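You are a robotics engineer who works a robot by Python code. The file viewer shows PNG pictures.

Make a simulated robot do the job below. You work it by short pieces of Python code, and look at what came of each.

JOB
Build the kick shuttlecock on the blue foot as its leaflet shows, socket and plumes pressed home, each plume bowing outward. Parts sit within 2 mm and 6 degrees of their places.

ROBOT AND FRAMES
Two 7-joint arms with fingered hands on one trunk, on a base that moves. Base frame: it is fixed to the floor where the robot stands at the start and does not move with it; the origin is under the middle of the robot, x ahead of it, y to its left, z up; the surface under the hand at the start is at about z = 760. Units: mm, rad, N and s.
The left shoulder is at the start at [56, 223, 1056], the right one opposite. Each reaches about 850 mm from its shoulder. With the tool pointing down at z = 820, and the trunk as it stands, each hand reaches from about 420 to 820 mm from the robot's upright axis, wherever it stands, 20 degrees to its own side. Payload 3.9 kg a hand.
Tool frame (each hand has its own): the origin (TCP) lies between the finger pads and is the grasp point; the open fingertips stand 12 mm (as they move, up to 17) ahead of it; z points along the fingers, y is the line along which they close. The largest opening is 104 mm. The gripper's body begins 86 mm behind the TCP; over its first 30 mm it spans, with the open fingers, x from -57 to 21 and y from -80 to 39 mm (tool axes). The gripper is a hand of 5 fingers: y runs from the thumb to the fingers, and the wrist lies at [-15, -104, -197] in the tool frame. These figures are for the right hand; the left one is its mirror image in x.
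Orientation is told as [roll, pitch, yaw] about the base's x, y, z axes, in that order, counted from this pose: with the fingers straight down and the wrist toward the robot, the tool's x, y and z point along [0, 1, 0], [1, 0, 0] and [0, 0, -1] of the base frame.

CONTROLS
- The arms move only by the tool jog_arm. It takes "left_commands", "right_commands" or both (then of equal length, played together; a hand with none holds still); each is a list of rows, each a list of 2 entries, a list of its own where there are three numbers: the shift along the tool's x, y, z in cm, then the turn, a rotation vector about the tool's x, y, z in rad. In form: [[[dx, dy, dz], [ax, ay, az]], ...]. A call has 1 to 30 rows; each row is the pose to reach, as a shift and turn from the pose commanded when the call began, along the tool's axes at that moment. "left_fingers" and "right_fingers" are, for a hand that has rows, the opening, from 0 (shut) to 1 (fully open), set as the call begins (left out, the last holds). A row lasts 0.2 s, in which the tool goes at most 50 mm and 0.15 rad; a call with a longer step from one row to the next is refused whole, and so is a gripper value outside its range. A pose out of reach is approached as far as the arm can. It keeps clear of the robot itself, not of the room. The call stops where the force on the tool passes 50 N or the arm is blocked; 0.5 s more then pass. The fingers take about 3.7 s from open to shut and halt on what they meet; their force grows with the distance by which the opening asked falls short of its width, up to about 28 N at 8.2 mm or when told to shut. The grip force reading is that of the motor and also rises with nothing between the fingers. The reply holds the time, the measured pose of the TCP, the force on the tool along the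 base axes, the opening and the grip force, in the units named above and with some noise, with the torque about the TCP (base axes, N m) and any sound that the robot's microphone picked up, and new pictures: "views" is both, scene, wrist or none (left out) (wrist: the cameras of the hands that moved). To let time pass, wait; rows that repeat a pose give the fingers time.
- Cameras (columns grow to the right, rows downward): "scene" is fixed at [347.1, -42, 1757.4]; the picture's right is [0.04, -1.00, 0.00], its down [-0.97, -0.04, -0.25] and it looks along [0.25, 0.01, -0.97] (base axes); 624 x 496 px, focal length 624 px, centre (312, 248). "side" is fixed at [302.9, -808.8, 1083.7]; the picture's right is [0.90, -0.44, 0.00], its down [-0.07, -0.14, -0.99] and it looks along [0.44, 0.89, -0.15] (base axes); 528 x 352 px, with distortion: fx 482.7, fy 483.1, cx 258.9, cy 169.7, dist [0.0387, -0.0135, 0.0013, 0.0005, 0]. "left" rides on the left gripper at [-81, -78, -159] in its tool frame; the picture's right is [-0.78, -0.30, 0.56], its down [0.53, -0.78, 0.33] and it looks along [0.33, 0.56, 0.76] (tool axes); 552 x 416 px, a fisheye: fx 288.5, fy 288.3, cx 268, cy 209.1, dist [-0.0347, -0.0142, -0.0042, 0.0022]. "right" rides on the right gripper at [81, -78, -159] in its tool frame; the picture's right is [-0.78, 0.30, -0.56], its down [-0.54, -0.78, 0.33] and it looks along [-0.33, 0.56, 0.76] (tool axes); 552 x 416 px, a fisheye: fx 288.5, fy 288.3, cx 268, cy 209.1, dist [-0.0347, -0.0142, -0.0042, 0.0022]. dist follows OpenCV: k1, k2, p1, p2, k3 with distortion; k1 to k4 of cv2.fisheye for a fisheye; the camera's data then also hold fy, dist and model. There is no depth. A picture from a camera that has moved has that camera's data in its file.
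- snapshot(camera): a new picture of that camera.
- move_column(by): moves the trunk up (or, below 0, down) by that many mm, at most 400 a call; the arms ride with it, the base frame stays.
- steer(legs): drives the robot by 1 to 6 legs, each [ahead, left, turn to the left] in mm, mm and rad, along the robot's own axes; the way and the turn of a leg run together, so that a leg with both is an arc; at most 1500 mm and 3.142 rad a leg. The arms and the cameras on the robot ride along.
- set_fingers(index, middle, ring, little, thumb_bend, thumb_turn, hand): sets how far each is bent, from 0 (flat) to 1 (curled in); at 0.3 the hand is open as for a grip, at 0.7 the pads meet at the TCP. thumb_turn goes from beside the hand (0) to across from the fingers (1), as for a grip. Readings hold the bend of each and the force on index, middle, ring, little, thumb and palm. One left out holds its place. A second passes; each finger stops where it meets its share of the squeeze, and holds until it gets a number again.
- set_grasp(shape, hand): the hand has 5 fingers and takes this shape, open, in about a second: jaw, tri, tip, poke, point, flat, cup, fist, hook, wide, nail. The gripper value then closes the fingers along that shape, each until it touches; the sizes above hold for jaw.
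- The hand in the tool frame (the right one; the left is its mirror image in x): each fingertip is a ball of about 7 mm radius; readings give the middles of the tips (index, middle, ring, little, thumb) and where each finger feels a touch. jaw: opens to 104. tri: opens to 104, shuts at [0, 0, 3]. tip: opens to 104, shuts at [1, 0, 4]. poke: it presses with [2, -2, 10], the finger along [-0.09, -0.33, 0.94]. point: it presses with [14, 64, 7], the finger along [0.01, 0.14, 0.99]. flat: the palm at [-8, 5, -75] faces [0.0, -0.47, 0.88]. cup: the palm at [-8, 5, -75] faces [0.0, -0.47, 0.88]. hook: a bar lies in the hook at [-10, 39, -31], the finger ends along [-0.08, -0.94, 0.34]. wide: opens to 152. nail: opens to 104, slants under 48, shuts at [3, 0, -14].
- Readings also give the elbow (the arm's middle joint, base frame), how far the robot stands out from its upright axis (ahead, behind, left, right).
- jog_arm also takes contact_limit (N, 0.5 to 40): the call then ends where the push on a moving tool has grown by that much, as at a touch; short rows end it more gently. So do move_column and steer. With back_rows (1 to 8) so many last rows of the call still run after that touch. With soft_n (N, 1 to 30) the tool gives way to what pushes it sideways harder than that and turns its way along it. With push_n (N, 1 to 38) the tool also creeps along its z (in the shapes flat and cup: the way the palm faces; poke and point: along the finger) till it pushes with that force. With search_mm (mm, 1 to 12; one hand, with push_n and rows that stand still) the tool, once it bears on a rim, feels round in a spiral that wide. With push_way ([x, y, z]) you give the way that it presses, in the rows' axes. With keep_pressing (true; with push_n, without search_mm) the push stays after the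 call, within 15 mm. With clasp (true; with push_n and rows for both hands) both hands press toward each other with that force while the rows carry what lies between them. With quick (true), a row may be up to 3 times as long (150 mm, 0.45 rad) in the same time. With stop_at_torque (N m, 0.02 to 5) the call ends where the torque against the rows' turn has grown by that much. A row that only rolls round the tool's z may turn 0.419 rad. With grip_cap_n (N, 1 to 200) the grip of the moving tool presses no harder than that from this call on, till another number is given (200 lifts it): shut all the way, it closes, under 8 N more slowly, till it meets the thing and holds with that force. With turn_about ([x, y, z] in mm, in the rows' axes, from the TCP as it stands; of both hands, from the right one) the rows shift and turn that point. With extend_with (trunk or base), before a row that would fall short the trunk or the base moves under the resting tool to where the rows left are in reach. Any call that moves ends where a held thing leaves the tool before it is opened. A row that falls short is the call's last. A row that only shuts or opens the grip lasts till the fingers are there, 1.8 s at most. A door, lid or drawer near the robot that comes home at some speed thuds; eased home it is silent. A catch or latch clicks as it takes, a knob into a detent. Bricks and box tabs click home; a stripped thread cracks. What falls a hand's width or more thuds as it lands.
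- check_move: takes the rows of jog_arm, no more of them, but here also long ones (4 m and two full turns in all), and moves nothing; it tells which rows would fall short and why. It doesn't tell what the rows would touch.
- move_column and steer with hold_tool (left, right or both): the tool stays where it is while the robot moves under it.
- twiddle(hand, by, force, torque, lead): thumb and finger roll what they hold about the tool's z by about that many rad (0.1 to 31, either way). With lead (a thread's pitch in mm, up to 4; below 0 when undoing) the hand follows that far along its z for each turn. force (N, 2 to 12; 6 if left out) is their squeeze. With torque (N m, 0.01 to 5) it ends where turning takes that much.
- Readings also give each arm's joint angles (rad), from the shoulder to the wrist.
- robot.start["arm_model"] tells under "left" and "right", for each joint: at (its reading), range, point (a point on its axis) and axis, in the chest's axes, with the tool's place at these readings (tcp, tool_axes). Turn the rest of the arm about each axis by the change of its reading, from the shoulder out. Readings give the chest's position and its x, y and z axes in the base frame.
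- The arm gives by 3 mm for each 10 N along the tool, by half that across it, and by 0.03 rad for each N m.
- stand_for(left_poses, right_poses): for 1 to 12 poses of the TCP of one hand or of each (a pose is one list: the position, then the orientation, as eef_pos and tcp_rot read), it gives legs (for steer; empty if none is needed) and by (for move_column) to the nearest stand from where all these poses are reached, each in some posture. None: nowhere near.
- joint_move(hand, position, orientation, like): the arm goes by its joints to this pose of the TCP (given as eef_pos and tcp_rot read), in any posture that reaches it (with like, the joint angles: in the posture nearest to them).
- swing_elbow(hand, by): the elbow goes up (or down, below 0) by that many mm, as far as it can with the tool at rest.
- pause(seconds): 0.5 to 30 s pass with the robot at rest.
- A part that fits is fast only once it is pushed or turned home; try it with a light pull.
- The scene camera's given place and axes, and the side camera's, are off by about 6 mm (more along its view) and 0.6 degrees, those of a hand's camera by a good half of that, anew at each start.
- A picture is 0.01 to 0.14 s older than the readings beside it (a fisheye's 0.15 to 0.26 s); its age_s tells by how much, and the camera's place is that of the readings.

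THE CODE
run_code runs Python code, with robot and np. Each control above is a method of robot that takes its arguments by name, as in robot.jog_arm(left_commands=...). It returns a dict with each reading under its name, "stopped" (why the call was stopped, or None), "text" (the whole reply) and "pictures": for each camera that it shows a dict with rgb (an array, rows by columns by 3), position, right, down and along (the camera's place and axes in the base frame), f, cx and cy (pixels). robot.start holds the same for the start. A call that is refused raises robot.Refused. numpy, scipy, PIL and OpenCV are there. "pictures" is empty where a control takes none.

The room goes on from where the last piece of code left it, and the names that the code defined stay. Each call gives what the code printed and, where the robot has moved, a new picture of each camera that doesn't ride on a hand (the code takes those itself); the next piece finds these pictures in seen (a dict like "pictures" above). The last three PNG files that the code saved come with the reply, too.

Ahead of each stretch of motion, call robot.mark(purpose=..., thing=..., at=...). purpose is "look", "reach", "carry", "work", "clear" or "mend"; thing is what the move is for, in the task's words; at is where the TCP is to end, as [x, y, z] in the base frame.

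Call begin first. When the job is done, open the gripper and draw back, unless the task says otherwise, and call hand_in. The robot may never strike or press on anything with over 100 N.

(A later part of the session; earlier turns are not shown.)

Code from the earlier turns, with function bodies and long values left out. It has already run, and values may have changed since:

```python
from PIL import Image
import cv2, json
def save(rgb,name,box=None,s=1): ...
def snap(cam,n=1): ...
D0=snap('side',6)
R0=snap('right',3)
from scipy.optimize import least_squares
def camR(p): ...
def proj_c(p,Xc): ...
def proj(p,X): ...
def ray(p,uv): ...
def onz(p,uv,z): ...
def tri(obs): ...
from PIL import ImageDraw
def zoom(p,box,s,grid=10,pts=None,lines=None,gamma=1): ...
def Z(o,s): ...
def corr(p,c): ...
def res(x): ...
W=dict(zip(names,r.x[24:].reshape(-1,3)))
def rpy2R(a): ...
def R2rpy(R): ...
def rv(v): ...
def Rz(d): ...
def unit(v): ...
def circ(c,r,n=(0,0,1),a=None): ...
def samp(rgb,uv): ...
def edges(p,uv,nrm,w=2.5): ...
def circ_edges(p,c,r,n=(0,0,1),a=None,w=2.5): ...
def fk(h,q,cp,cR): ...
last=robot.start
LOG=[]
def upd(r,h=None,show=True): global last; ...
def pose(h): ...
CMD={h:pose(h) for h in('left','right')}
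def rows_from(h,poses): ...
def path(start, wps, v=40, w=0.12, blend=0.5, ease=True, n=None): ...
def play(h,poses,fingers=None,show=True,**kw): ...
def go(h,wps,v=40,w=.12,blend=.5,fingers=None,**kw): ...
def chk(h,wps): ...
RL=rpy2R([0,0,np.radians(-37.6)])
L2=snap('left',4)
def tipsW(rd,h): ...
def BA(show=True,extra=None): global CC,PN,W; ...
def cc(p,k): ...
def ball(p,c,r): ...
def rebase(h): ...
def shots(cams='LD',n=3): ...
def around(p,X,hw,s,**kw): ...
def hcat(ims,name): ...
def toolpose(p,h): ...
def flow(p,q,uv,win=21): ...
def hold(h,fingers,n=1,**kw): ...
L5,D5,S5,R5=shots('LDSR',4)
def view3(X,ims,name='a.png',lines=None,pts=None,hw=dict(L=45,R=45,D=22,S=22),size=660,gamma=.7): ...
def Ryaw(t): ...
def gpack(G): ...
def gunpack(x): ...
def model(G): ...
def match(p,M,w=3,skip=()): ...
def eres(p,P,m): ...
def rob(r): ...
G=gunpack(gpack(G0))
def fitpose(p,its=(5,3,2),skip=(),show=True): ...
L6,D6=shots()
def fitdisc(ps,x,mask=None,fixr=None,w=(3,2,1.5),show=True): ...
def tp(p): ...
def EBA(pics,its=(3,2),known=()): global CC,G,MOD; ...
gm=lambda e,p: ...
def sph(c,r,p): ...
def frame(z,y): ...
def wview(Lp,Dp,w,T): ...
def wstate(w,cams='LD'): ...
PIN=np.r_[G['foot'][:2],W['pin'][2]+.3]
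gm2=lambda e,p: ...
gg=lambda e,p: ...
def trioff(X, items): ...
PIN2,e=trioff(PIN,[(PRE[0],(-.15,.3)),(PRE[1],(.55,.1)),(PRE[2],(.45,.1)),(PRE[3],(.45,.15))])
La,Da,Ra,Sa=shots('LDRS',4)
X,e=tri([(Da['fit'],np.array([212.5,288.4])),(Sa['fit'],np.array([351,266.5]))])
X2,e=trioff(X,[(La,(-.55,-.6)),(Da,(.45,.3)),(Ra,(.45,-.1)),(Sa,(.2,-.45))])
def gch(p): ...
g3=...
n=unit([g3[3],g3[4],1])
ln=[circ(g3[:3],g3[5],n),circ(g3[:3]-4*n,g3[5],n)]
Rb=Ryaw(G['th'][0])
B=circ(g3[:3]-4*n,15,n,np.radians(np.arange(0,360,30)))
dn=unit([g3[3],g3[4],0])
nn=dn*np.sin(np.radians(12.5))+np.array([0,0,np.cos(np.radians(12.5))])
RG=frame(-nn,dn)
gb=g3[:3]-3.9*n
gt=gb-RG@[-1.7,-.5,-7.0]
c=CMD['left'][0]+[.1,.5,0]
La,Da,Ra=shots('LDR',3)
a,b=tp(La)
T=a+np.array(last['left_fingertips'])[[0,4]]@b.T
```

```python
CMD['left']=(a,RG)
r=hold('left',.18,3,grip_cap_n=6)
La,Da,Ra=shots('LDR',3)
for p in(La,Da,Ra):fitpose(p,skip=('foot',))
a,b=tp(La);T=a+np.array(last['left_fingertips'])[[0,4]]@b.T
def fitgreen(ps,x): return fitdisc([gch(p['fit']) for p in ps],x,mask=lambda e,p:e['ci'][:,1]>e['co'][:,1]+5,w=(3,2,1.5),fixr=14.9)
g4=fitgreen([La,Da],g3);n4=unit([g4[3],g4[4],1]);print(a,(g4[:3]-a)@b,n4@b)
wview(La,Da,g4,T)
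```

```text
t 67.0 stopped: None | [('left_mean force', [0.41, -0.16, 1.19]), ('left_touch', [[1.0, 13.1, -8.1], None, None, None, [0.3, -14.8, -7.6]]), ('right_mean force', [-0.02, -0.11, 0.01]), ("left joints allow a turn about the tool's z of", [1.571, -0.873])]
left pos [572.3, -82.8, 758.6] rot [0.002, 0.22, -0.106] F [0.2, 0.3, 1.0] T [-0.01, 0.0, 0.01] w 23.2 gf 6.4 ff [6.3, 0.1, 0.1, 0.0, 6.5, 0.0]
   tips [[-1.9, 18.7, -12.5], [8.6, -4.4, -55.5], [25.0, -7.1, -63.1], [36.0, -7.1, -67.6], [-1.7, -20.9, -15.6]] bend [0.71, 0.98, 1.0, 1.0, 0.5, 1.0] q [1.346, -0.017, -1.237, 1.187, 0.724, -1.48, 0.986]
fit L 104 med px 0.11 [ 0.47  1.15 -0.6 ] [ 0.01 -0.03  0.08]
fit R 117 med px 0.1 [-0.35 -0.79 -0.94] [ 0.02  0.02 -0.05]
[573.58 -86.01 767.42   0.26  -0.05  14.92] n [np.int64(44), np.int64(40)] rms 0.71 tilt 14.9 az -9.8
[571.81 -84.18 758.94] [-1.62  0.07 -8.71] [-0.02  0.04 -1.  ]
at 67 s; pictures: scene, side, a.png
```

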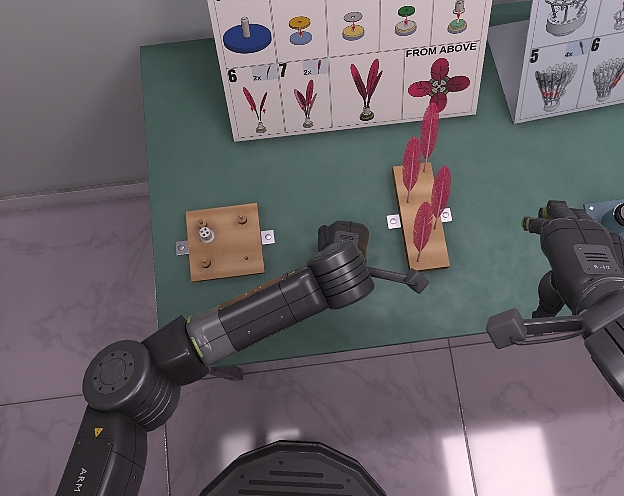

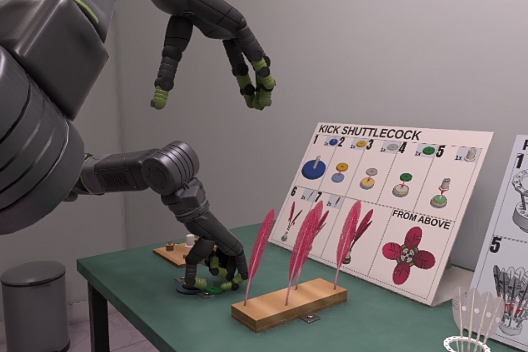

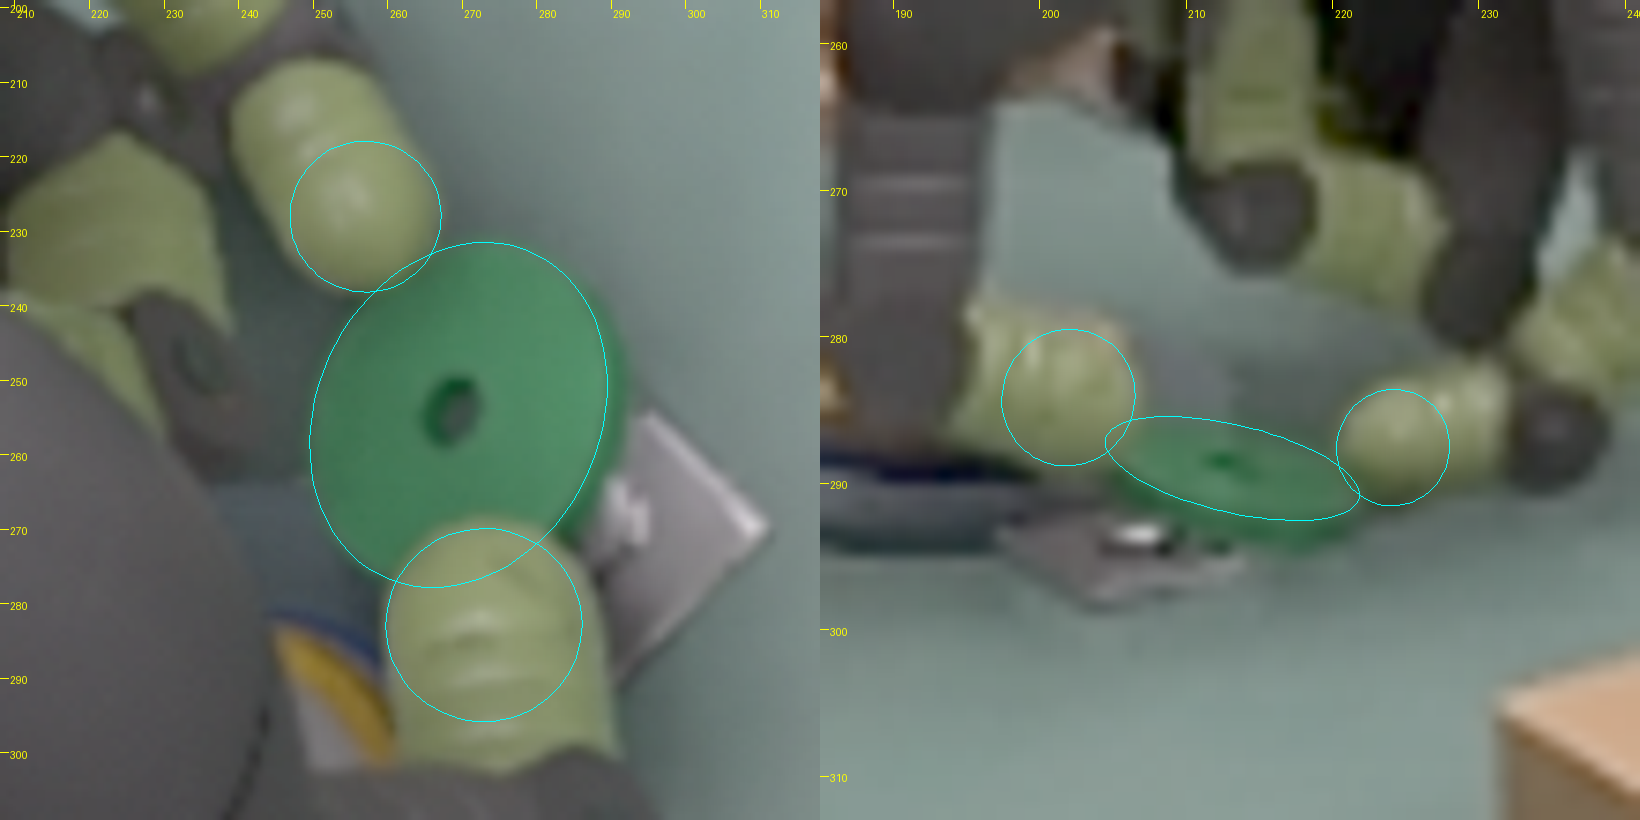

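```python
def align(u,v):
    u=unit(u);v=unit(v);ax=np.cross(u,v);s=np.linalg.norm(ax)
    return np.eye(3) if s<1e-9 else rv(ax/s*np.arctan2(s,u@v))
off=(g4[:3]-a)@b;nt=unit([-.01,.035,-1])
R1=rpy2R([0,0,np.radians(-20)]);R1=align(R1@nt,[0,0,1])@R1
c=CMD['left'][0].copy()
tgt=np.r_[PIN2[:2],785.4+4+3]-R1@off
robot.mark(purpose='carry',thing='green disc',at=(tgt-[0,0,14]).tolist())
r=play('left',[(c+[0,0,z],RG) for z in(2,6,10)])
ff=last['left_finger forces']
if not r['stopped'] and ff[0]>3 and ff[4]>3:
    r=go('left',[(c+[0,0,34],RG),(tgt+[0,0,13],R1),(tgt,R1)],v=[10,12,6],w=.08)
La,Da,Ra=shots('LDR',4)
for p in(La,Da,Ra):fitpose(p,skip=('foot',))
a,b=tp(La);print(a,CMD['left'][0],a+b@off)
view3(a+b@off,[La,Da,Ra],pts=[PIN2,a+b@off],lines=[circ(a+b@off,14.9,b@nt)],hw=dict(L=35,D=20,R=20),size=560)
```

```text
t 68.0 stopped: None | [('left_touch', [[2.5, 14.1, -8.6], None, None, None, [0.3, -14.7, -6.7]]), ("left joints allow a turn about the tool's z of", [1.571, -0.873])]
left pos [572.7, -83.0, 769.4] rot [0.002, 0.22, -0.104] F [-0.3, 0.1, 0.0] T [0.02, 0.0, -0.03] w 23.1 gf 6.0 ff [6.1, 0.1, 0.1, 0.1, 5.9, 0.0]
   tips [[-1.9, 18.7, -12.5], [8.4, -2.0, -59.0], [25.3, -5.2, -65.5], [36.7, -5.9, -70.0], [-1.7, -20.9, -15.6]] bend [0.71, 1.0, 1.0, 1.0, 0.5, 1.0] q [1.358, -0.016, -1.227, 1.197, 0.731, -1.499, 0.986]
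t 70.5 stopped: None | [('left_touch', [[1.7, 14.6, -8.2], None, None, None, [1.8, -14.9, -7.1]]), ("left joints allow a turn about the tool's z of", [2.094, -2.094])]
left pos [555.9, -45.2, 783.2] rot [-0.012, -0.031, -0.35] F [0.6, 0.2, 0.4] T [-0.02, 0.03, -0.01] w 23.1 gf 5.9 ff [6.1, 0.0, 0.0, 0.1, 6.0, 0.1]
   tips [[-1.9, 18.7, -12.5], [8.4, -2.0, -59.0], [25.3, -5.2, -65.5], [36.7, -5.9, -70.0], [-1.7, -20.9, -15.6]] bend [0.71, 1.0, 1.0, 1.0, 0.5, 1.0] q [1.278, 0.253, -1.243, 1.639, 0.609, -1.354, 0.916]
fit L 127 med px 0.1 [-0.8   0.03  0.04] [ 0.05 -0.04  0.07]
fit R 146 med px 0.11 [ 0.   -0.31 -0.26] [ 0.06 -0.03 -0.06]
[554.81 -46.16 784.18] [554.54 -47.02 783.68] [554.09 -47.54 792.9 ]
at 71 s; pictures: scene, side, a.png
```

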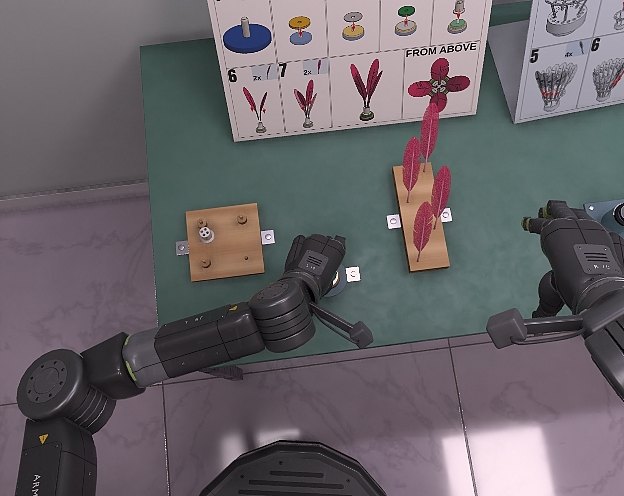

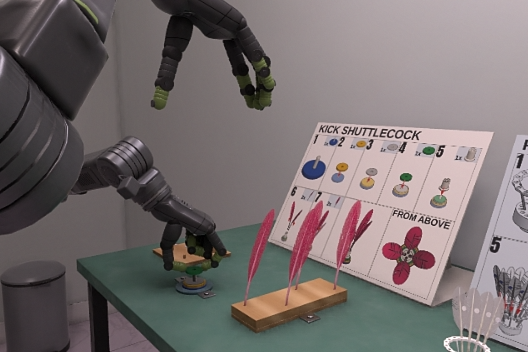

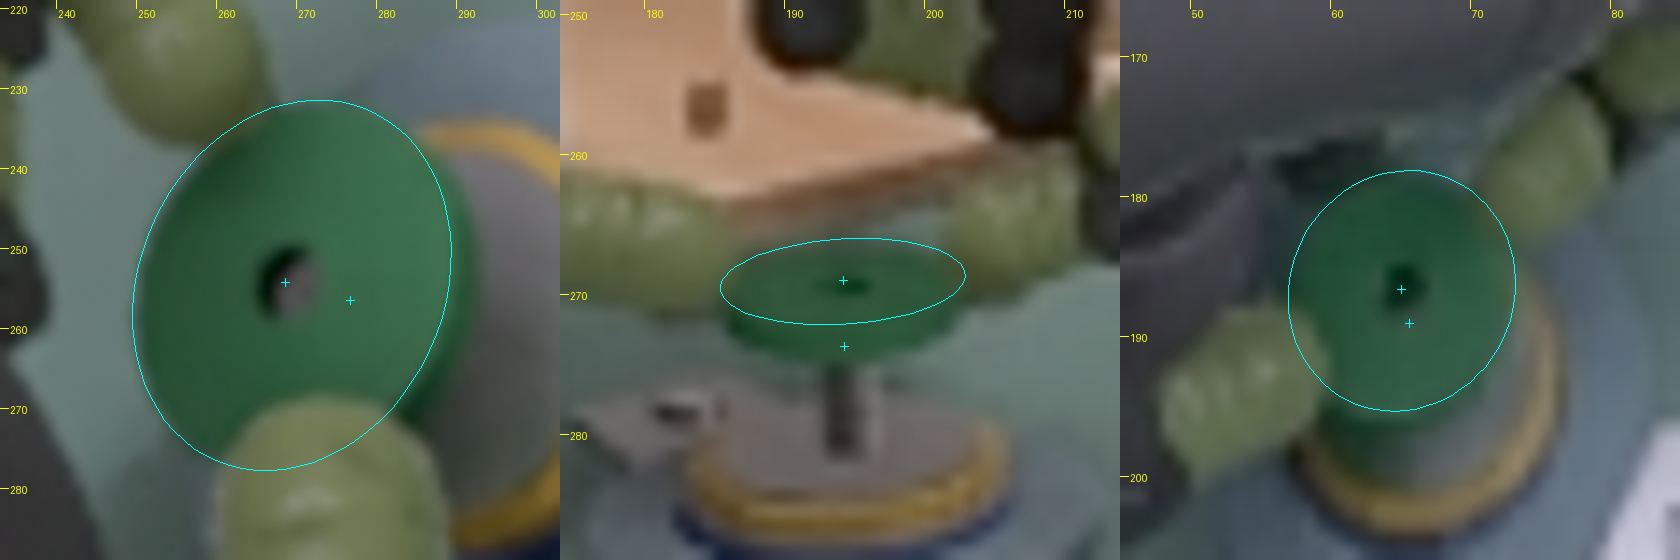

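```python
H,e=trioff(a+b@off,[(La,(.3,.05)),(Da,(.05,.35)),(Ra,(0,-.05))]);print(H,e)
def footfit(ps,c0):
    x=np.array(c0[:2],float);z=G['foot'][2];r_=G['foot'][3]
    for it in range(2):
        E=[]
        for p in ps:
            q=dict(p['fit']);g=p['rgb'][...,2];q['rgb']=np.stack([g,g,g],-1)
            az=np.arctan2(*(q['position'][:2]-x)[::-1]);an=az+np.linspace(-1.1,1.1,30)
            e=circ_edges(q,np.r_[x,z-2.8],20,a=an,w=1.5);E.append((q,e,(e['g']>5)&(e['co'][:,0]>e['ci'][:,0])))
        f=lambda x:np.concatenate([rob(((proj(q,circ(np.r_[x,z-2.8],20,a=e['a']))-e['e'])*e['n']).sum(1)[o]/.25) for q,e,o in E])
        x=least_squares(f,x).x
    return x,[o.sum() for _,_,o in E]
for ps in([L5],[L2],[La],[R0],[Ra],[D0],[Da]):print(footfit(ps,PIN2))
view3(PIN-[0,0,15],[La,L5,Da],lines=[circ(np.r_[PIN2[:2],G['foot'][2]-2.8],20)],hw=dict(L=40,D=18,R=20),size=560)
```

```text
[554.31 -47.47 792.3 ] [-0.01  0.04  0.07 -0.05  0.07  0.07]
(array([552.67, -48.23]), [np.int64(18)])
(array([553.8 , -48.38]), [np.int64(0)])
(array([552.7 , -48.28]), [np.int64(30)])
(array([553.8 , -48.38]), [np.int64(0)])
(array([552.64, -49.02]), [np.int64(30)])
(array([553.93, -48.86]), [np.int64(17)])
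(array([553.25, -48.42]), [np.int64(30)])
at 71 s; pictures: a.png
```

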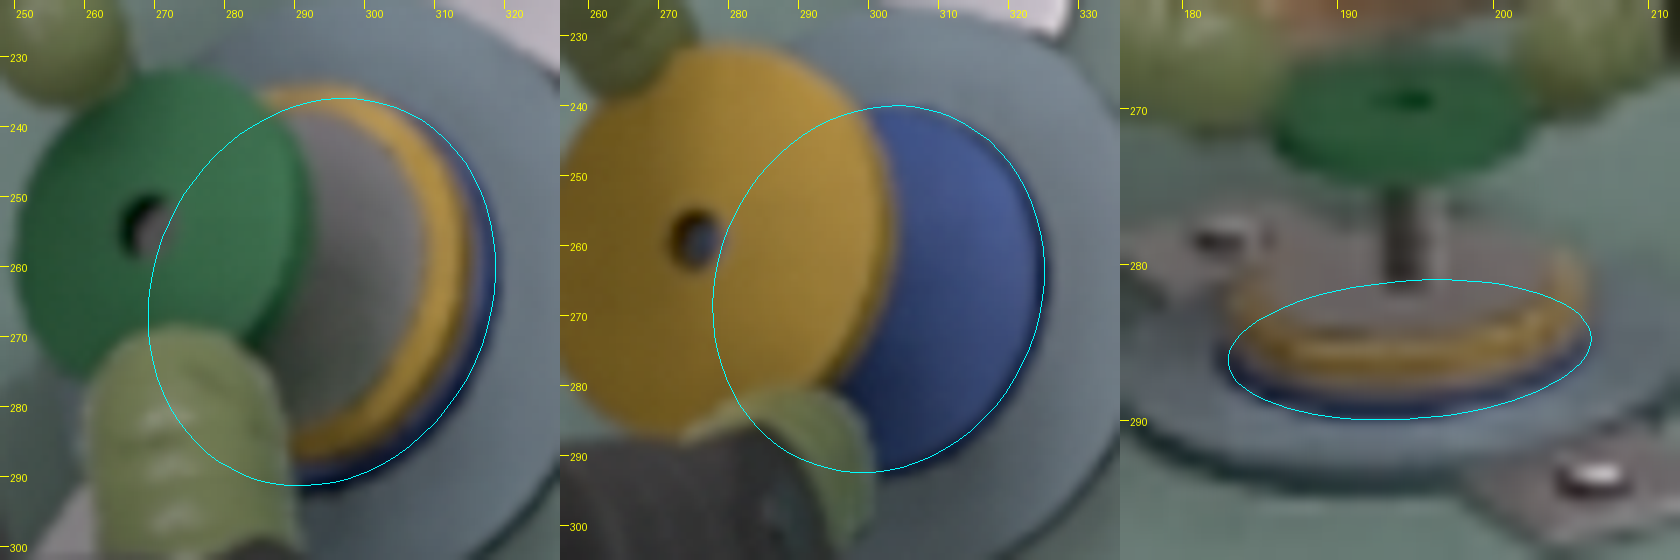

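```python
PIN3=np.array([553.65,-48.15,785.2]);off=(H-a)@b
def look(cams='LDR',n=3,show=False):
    ps=shots(cams,n)
    for p in ps:fitpose(p,skip=('foot',),show=show)
    return ps
def fkl(h,rd=None):
    rd=rd or last;return fk(h,rd[h+'_joint angles'],np.array(rd['chest position']),np.array(rd['chest axes']).T)
print(fkl('left')[0])
c=CMD['left'][0]+[-.55,-.55,-1.8]
r=play('left',[(c,R1)],show=False)
La,Da,Ra=look();a,b=tp(La);print(a+b@off,PIN3,fkl('left')[0],last['left_joint angles'])
view3(a+b@off,[La,Da,Ra],pts=[PIN3,a+b@off],hw=dict(L=25,D=14,R=14),size=560)
```

```text
[554.09 -46.36 786.37]
[553.58 -48.05 790.14] [553.65 -48.15 785.2 ] [553.45 -47.15 784.51] [1.274, 0.251, -1.243, 1.637, 0.607, -1.353, 0.918]
at 71 s; pictures: scene, side, a.png
```

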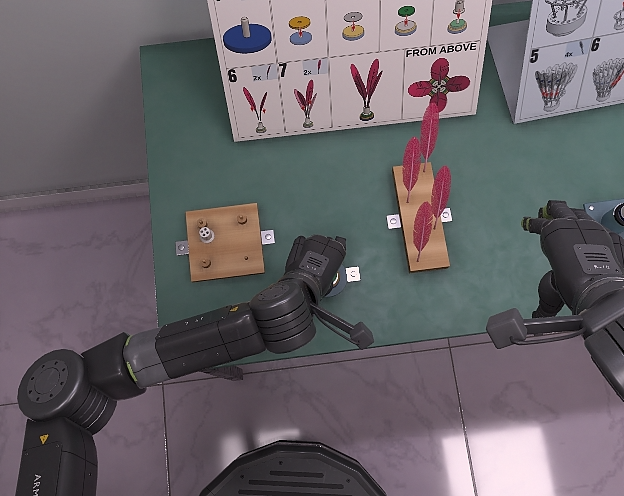

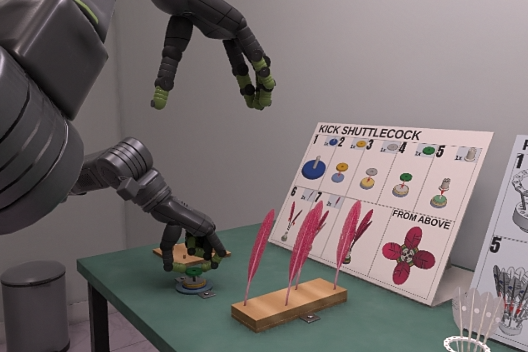

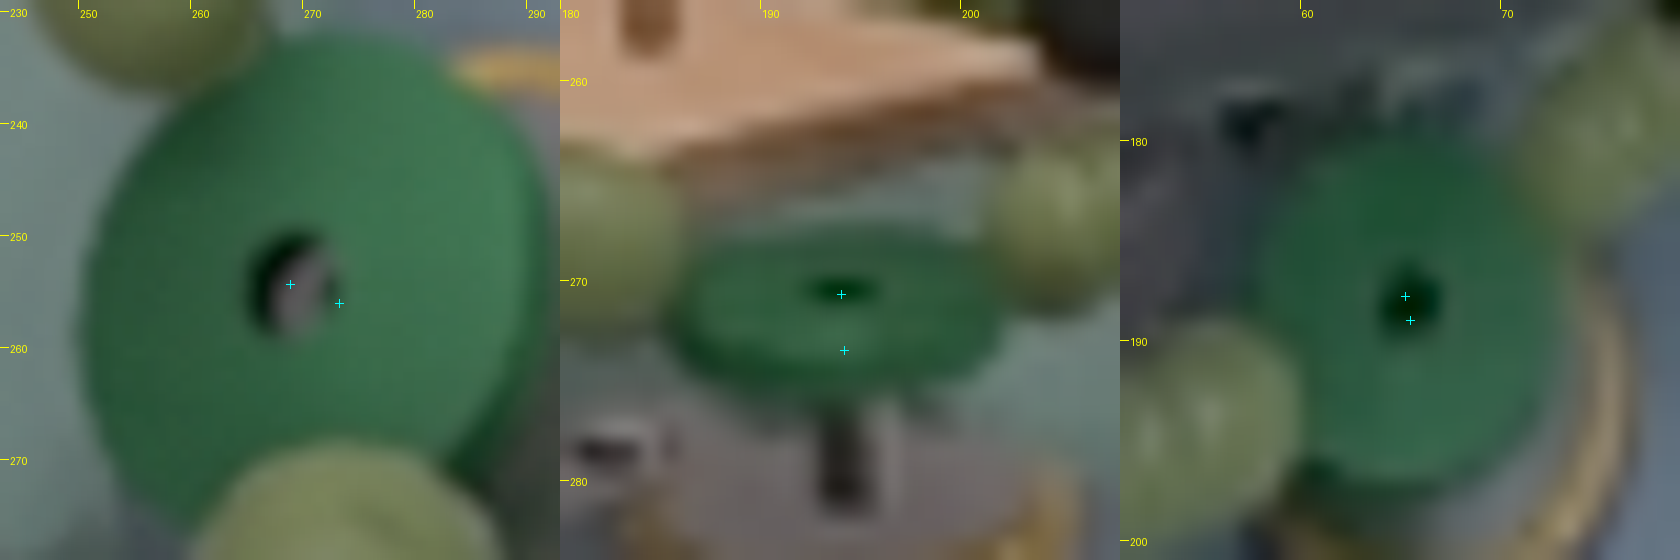

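```python
c=CMD['left'][0].copy()
r=play('left',[(c+[0,0,-z],R1) for z in(1,2,3,4,6,8.5,11,12.5,13.5)],contact_limit=1.5)
La,Da=look('LD');a,b=tp(La);print(a+b@off)
view3(a+b@off,[La,Da],pts=[PIN3,a+b@off],hw=dict(L=35,D=18,R=14))
```

```text
t 72.8 stopped: stopped in row 6 (left hand): the force on the tool changed by as much as was asked; the commanded pose now lies on the row's line, as far along as the tool got | [('left_touch', [[1.7, 14.2, -7.6], None, None, None, [0.2, -14.8, -7.3]]), ("left joints allow a turn about the tool's z of", [2.094, -2.094]), ('stopped in row 6 (left hand)', "the force on the tool changed by as much as was asked; the commanded pose now lies on the row's line, as far along as the tool got")]
left pos [555.1, -46.8, 778.9] rot [-0.012, -0.031, -0.35] F [0.0, 0.5, 0.0] T [0.02, -0.01, -0.03] w 23.1 gf 6.0 ff [6.0, 0.0, 0.1, 0.0, 5.8, 0.0]
   tips [[-1.9, 18.7, -12.5], [8.4, -2.0, -59.0], [25.3, -5.2, -65.5], [36.7, -5.9, -70.0], [-1.7, -20.9, -15.6]] bend [0.71, 1.0, 1.0, 1.0, 0.5, 1.0] q [1.267, 0.253, -1.244, 1.635, 0.6, -1.347, 0.918]
[553.2  -47.66 786.28]
at 73 s; pictures: scene, side, a.png
```

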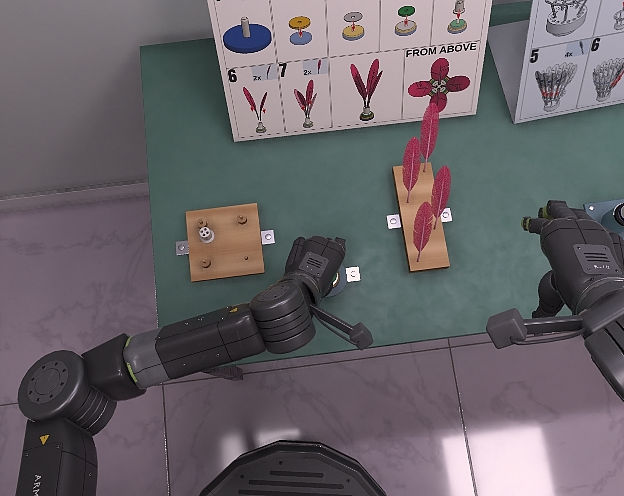

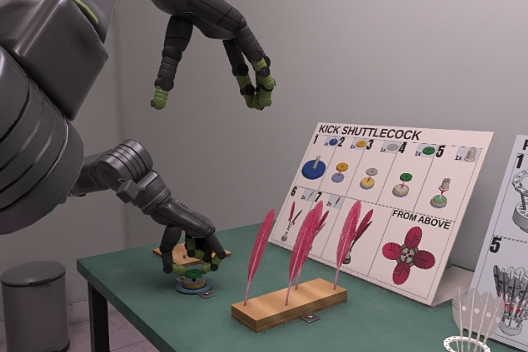

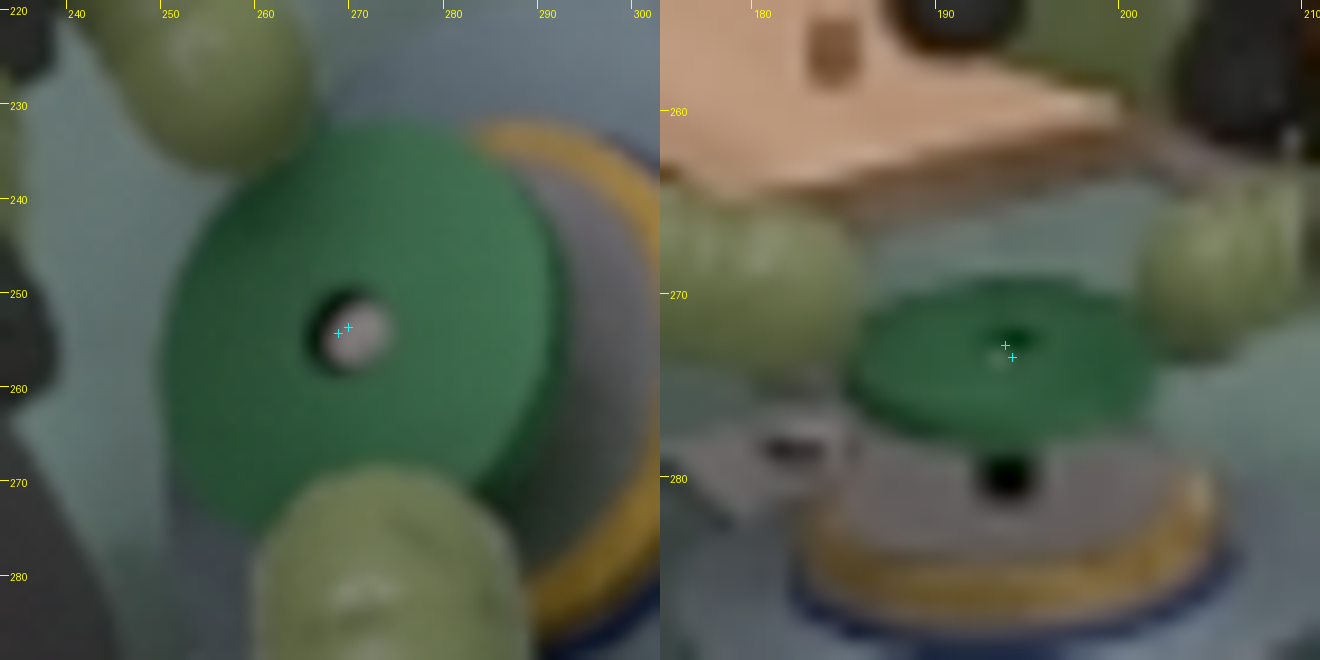

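```python
CMD['left']=(a,R1);c=a+[.2,-.2,0]
r=play('left',[(c+[0,0,-z],R1) for z in(2,4.5,7,8.8,9.8)],contact_limit=3)
La,Da,Sa=look('LDS');a,b=tp(La);print(a+b@off)
view3(a+b@off,[La,Da],pts=[PIN3,a+b@off],hw=dict(L=35,D=18,R=14))
hcat([around(L2['fit'],W['sock'],14,24,grid=5),around(Sa['fit'],W['sock'],10,33,grid=5)],'b.png')
```

```text
t 74.2 stopped: None | [('left_touch', [[1.7, 14.2, -8.0], None, None, None, [0.4, -14.7, -7.7]]), ("left joints allow a turn about the tool's z of", [2.094, -1.92])]
left pos [553.7, -46.0, 768.5] rot [-0.012, -0.031, -0.35] F [0.1, -0.7, -0.9] T [0.01, -0.01, 0.03] w 23.1 gf 5.7 ff [6.0, 0.1, 0.1, 0.0, 5.8, 0.0]
   tips [[-1.9, 18.7, -12.5], [8.4, -2.0, -59.0], [25.3, -5.2, -65.5], [36.7, -5.9, -70.0], [-1.7, -20.9, -15.6]] bend [0.71, 1.0, 1.0, 1.0, 0.5, 1.0] q [1.251, 0.251, -1.253, 1.625, 0.585, -1.33, 0.918]
[553.52 -48.45 776.66]
at 74 s; pictures: scene, side, a.png, b.png
```

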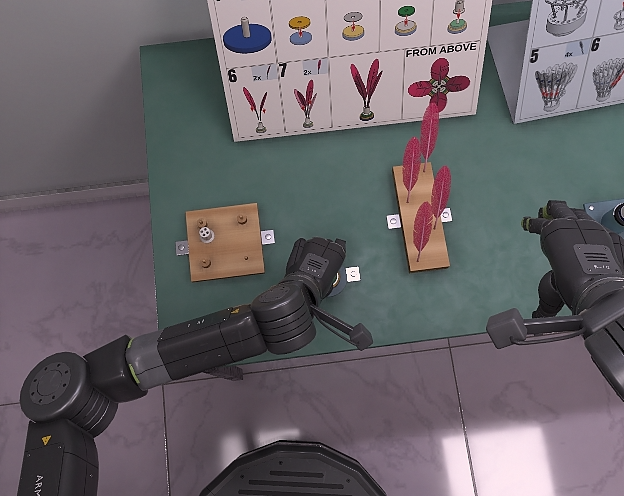

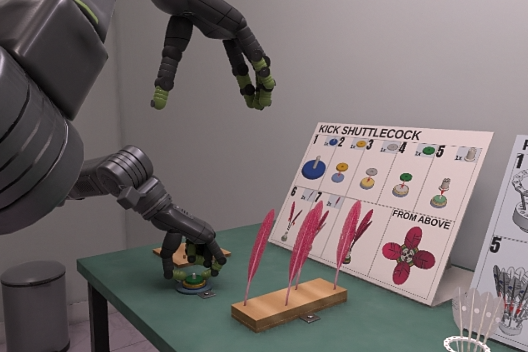

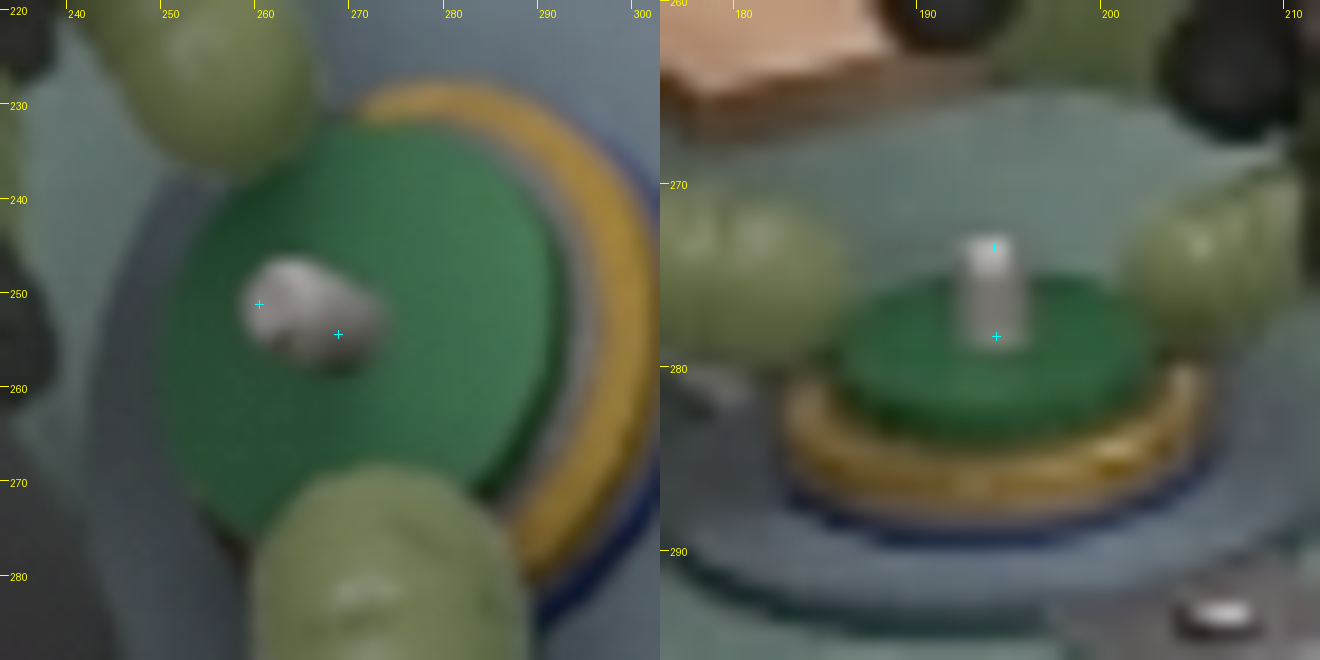

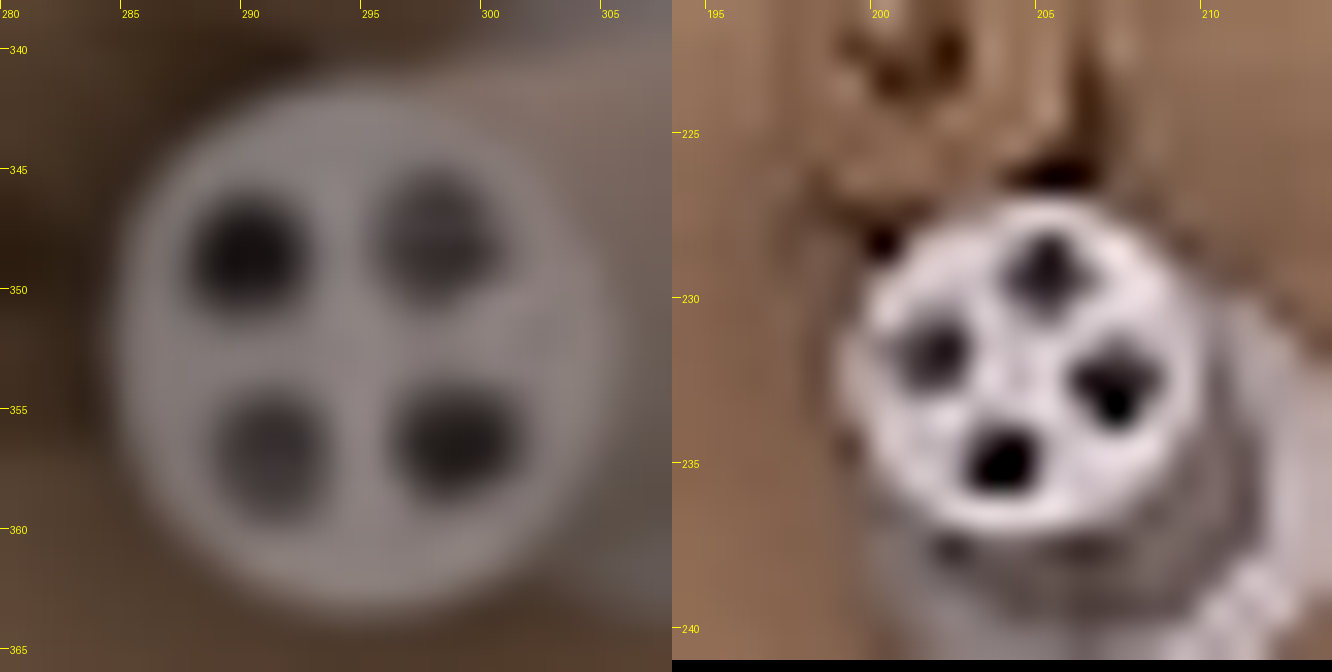

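```python
zt=W['sock'][2]
hs=[onz(L2['fit'],(280+x/24,338+y/24),zt) for x,y in((248,256),(436,243),(456,443),(272,458))];hc=np.mean(hs,0)
print(hc,W['sock'],[(np.linalg.norm(h-hc).round(2),np.degrees(np.arctan2(h[1]-hc[1],h[0]-hc[0])).round(1)) for h in hs])
for k in '1234':print(W['h'+k],(W['h'+k]-G['stand'][:3])@Rb,(W['v'+k]-W['h'+k])@Rb,(W['t'+k]-W['h'+k])@Rb)
def rect(p,o,ex,ez,xr,zr,s):
    xs=np.arange(xr[0],xr[1],1/s);zs=np.arange(zr[1],zr[0],-1/s)
    X=o+xs[None,:,None]*ex+zs[:,None,None]*ez
    uv=proj(p,X.reshape(-1,3)).reshape(len(zs),len(xs),2)
    im=cv2.remap(p['rgb'],np.float32(uv[...,0]-.5),np.float32(uv[...,1]-.5),cv2.INTER_CUBIC)
    im=Image.fromarray(im);d=ImageDraw.Draw(im)
    for z in range(-(-zr[0]//10)*10,zr[1],10):
        d.text((0,(zr[1]-z)*s-5),str(z),fill=(255,255,0))
        for x in range(-(-xr[0]//10)*10,xr[1],10):d.ellipse([(x-xr[0])*s-1,(zr[1]-z)*s-1,(x-xr[0])*s+1,(zr[1]-z)*s+1],fill=(0,255,255))
    return im
ez=np.array([0,0,1.]);fitpose(L6,show=False)
hcat([rect(p['fit'],W['h1'],Rb[:,0],ez,(-10,70),(-10,150),7) for p in(L5,D0,La)],'a.png')
LF=G['lf'].reshape(4,3);e1=unit(LF[1]-LF[0]);e2=unit(LF[3]-LF[0])
im=rect(R0['fit'],LF[0],e1,e2,(0,425),(0,160),4);im.save('b.png')
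im=rect(L2['fit'],LF[0],e1,e2,(0,425),(0,160),4);im.save('c.png')
```

```text
[613.24 152.5  792.45] [613.21 152.3  792.45] [(np.float64(4.7), np.float64(-8.1)), (np.float64(4.55), np.float64(-98.1)), (np.float64(4.58), np.float64(172.0)), (np.float64(4.56), np.float64(83.3))]
[ 582.83 -191.98  778.52] [-75.28  18.17  -0.05] [ 7.68 -0.43 34.34] [ 55.    -0.19 138.89]
[ 638.14 -219.16  778.46] [-25.34 -17.95  -0.11] [ 7.37 -0.19 34.36] [ 54.95  -0.13 138.69]
[ 681.88 -175.    778.63] [25.22 18.19  0.06] [ 8.16  0.1  33.28] [ 54.65   0.24 139.16]
[ 737.27 -202.4   778.56] [ 75.2  -18.16  -0.01] [ 7.18 -0.05 33.45] [ 54.38   0.39 139.17]
at 74 s; pictures: a.png, b.png, c.png
```

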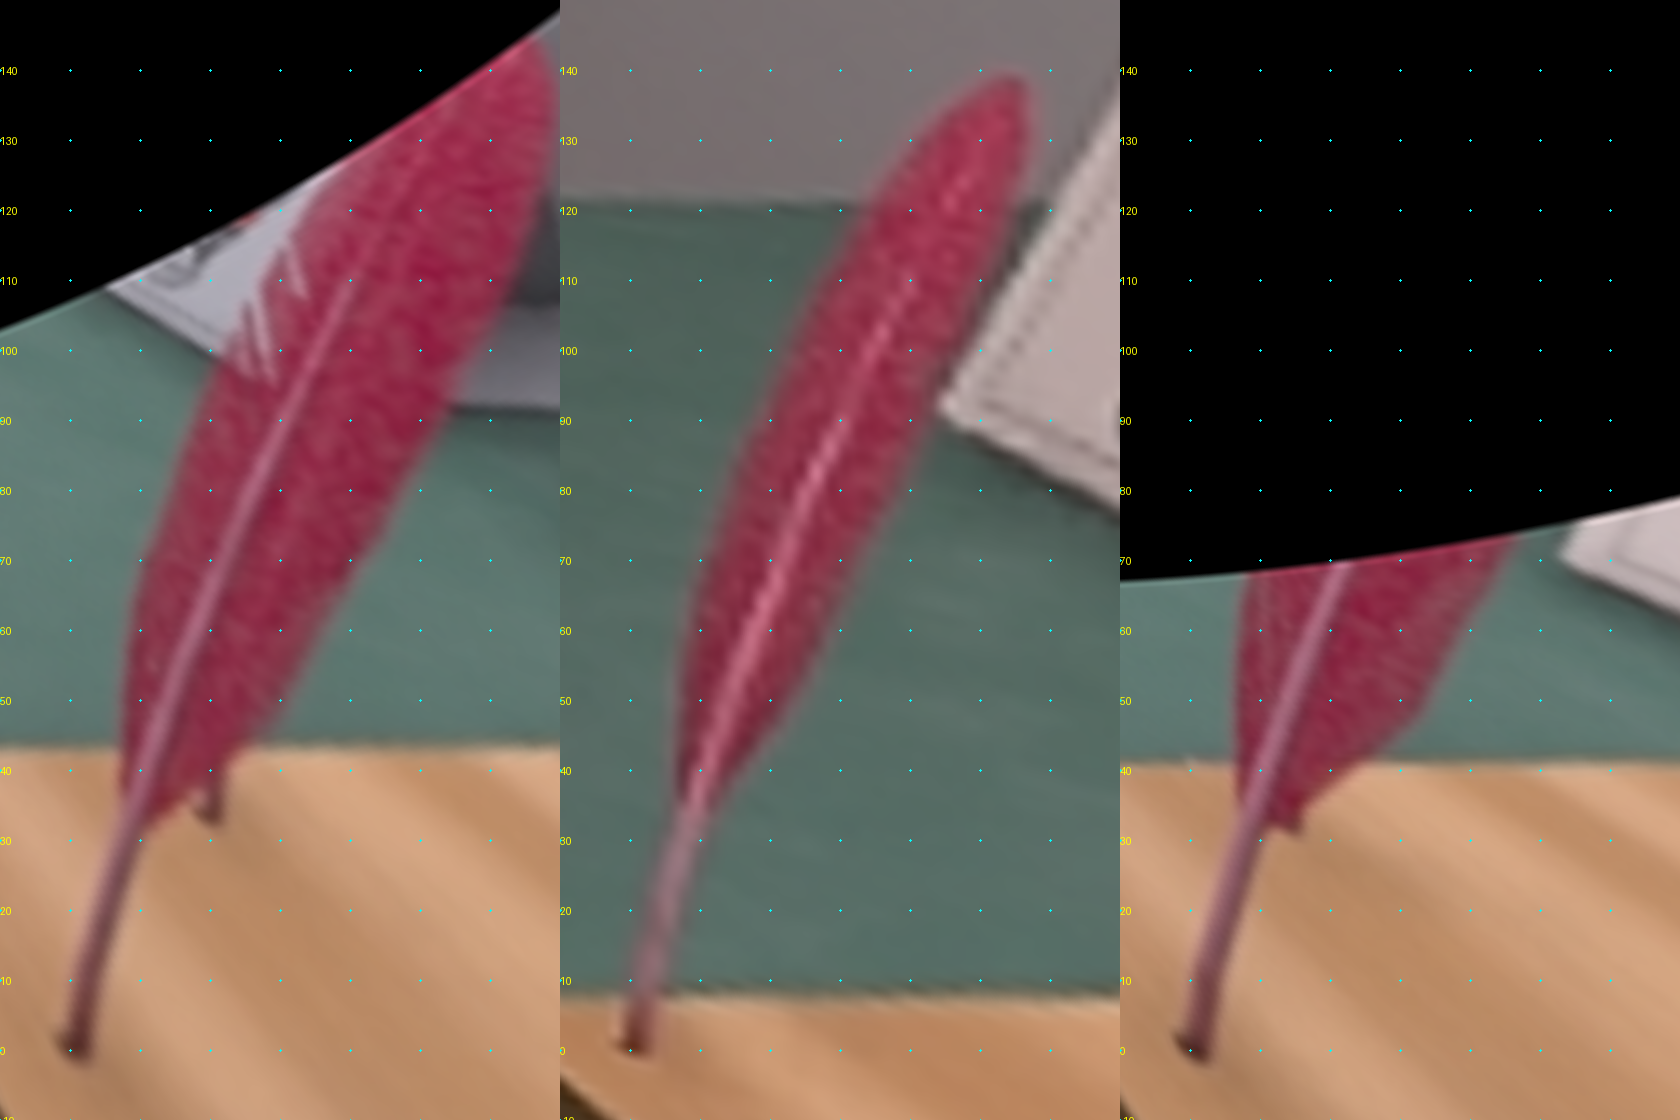

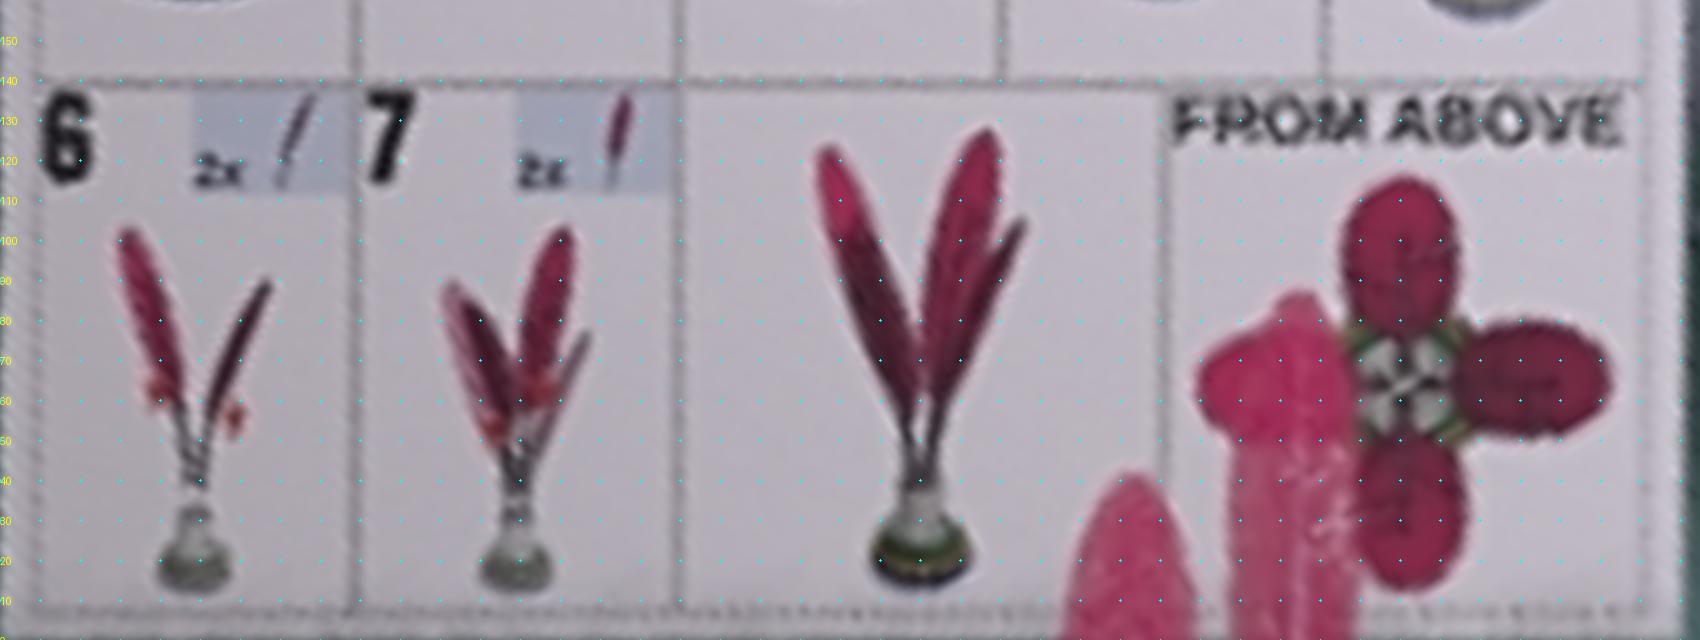

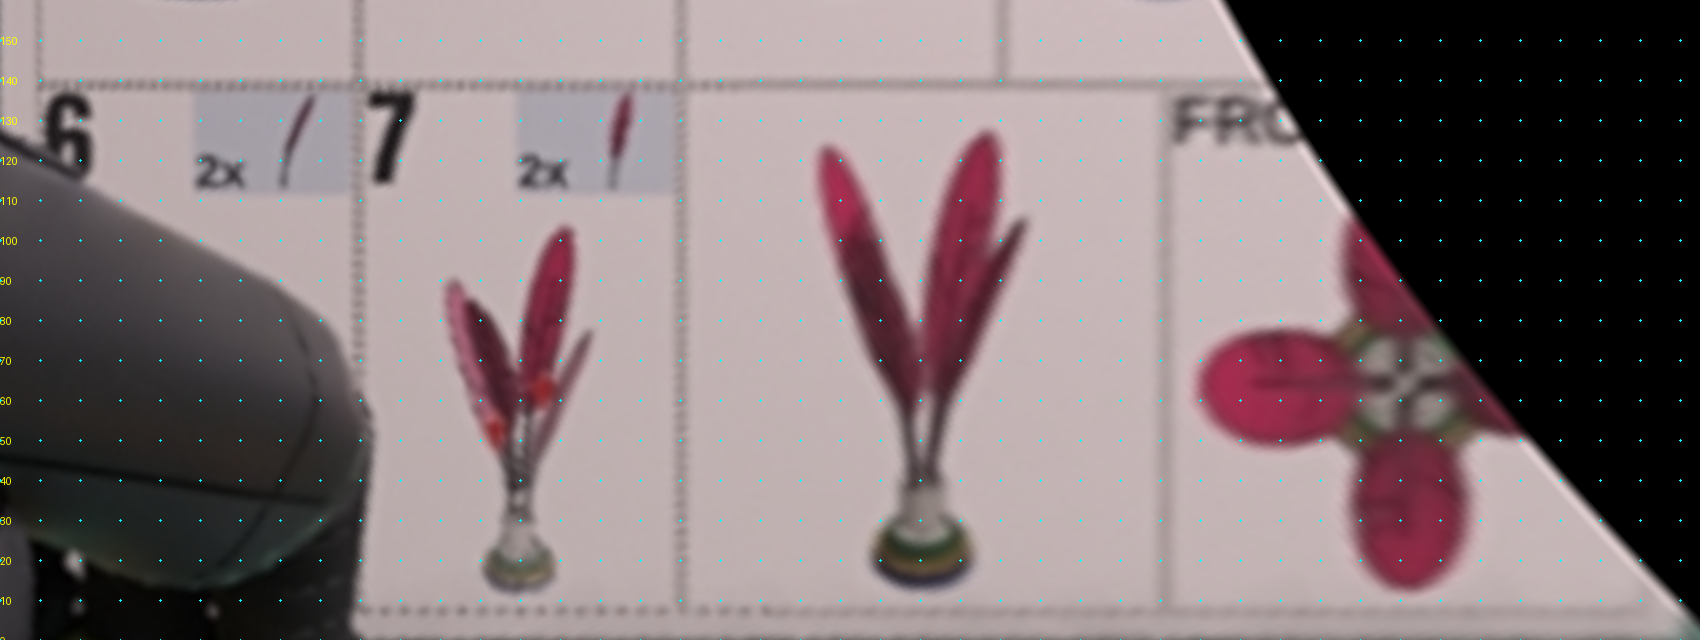

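```python
CL=np.array([(0.6,0),(2.2,10),(4.7,20),(7.8,30),(10.8,40),(14,50),(17.5,60),(21.3,70),(25.5,80),(30,90),(34.8,100),(39.8,110),(45,120),(54.8,139)])
tl=np.radians(4.2);CL0=(CL-[.6,0])@np.array([[np.cos(tl),np.sin(tl)],[-np.sin(tl),np.cos(tl)]]);print(CL0.T)
def grasp(roll=0,s=120):
    x=np.interp(s,CL0[:,1],CL0[:,0]);t=np.array([np.sin(np.radians(23)),0,np.cos(np.radians(23))]);y=np.array([t[2],0,-t[0]])
    R=frame(-t,y)@rv([0,np.radians(roll),0]);return np.array([x,0,s])-R@[0,0,3],R
def place(bow,roll=0,dz=0):
    Rp=Rz(bow);p,R=grasp(roll);return np.r_[PIN3[:2],801+dz]+Rp@(p+[4.6,0,0]),Rp@R
def pick(k,roll=0,dz=0):
    Rp=Rb@rv([0,tl,0]);p,R=grasp(roll);return W['h%d'%k]+[0,0,dz]+Rp@(p+[.6,0,0]),Rp@R
pl=lambda P:[*map(float,P[0]),*map(float,R2rpy(P[1]))]
for nm,ps in dict(pick=[pick(k) for k in(1,2,3,4)],**{str(bw):[place(bw),place(bw,0,30)] for bw in(10,55,100,145,190,235,280,325)}).items():
    r=robot.stand_for(right_poses=[pl(P) for P in ps]);r2=robot.stand_for(left_poses=[pl(P) for P in ps]);print(nm,r['text'].replace('\n',' '),'| left:',r2['text'].replace('\n',' '))
for f in(10,55):
    print(robot.stand_for(right_poses=[pl(P) for P in [pick(k) for k in(1,4)]+[place(f+90*i,0,dz) for i in range(4) for dz in(0,30)]])['text'])
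```

```text
[[  0.     0.86   2.62   4.98   7.24   9.7   12.46  15.52  18.97  22.73  26.78  31.04  35.49  43.87]
 [  0.    10.09  20.25  30.45  40.64  50.85  61.08  71.33  81.61  91.91 102.24 112.58 122.93 142.6 ]]
pick legs: [[225.0, -75.0, 0.0]] by: 0.0 | left: legs: [[300.0, -150.0, 0.0]] by: 0.0
10 legs: [[75.0, 0.0, 0.0]] by: 0.0 | left: legs: [[75.0, -75.0, 0.0]] by: 0.0
55 legs: [[75.0, 0.0, 0.0]] by: 0.0 | left: legs: [[75.0, 0.0, 0.0]] by: 0.0
100 legs: [[0.0, 0.0, 0.262]] by: 0.0 | left: legs: [[75.0, 0.0, 0.0]] by: 0.0
145 legs: [[0.0, 0.0, 0.262]] by: 0.0 | left: legs: [[75.0, 0.0, 0.0]] by: 0.0
190 legs: [[75.0, 0.0, 0.0]] by: 0.0 | left: legs: [[75.0, -75.0, 0.0]] by: 0.0
235 legs: [[0.0, 75.0, 0.0]] by: 0.0 | left: legs: [[75.0, -75.0, 0.0]] by: 0.0
280 legs: [[0.0, 75.0, 0.0]] by: 0.0 | left: legs: [[75.0, -75.0, 0.0]] by: 0.0
325 legs: [[0.0, 0.0, 0.262]] by: 0.0 | left: legs: [[75.0, -75.0, 0.0]] by: 0.0
legs: [[150.0, 0.0, 0.0], [0.0, 0.0, 0.262]]
by: 0.0
legs: [[150.0, 0.0, 0.0], [0.0, 0.0, 0.262]]
by: 0.0
at 74 s; pictures: scene, side
```

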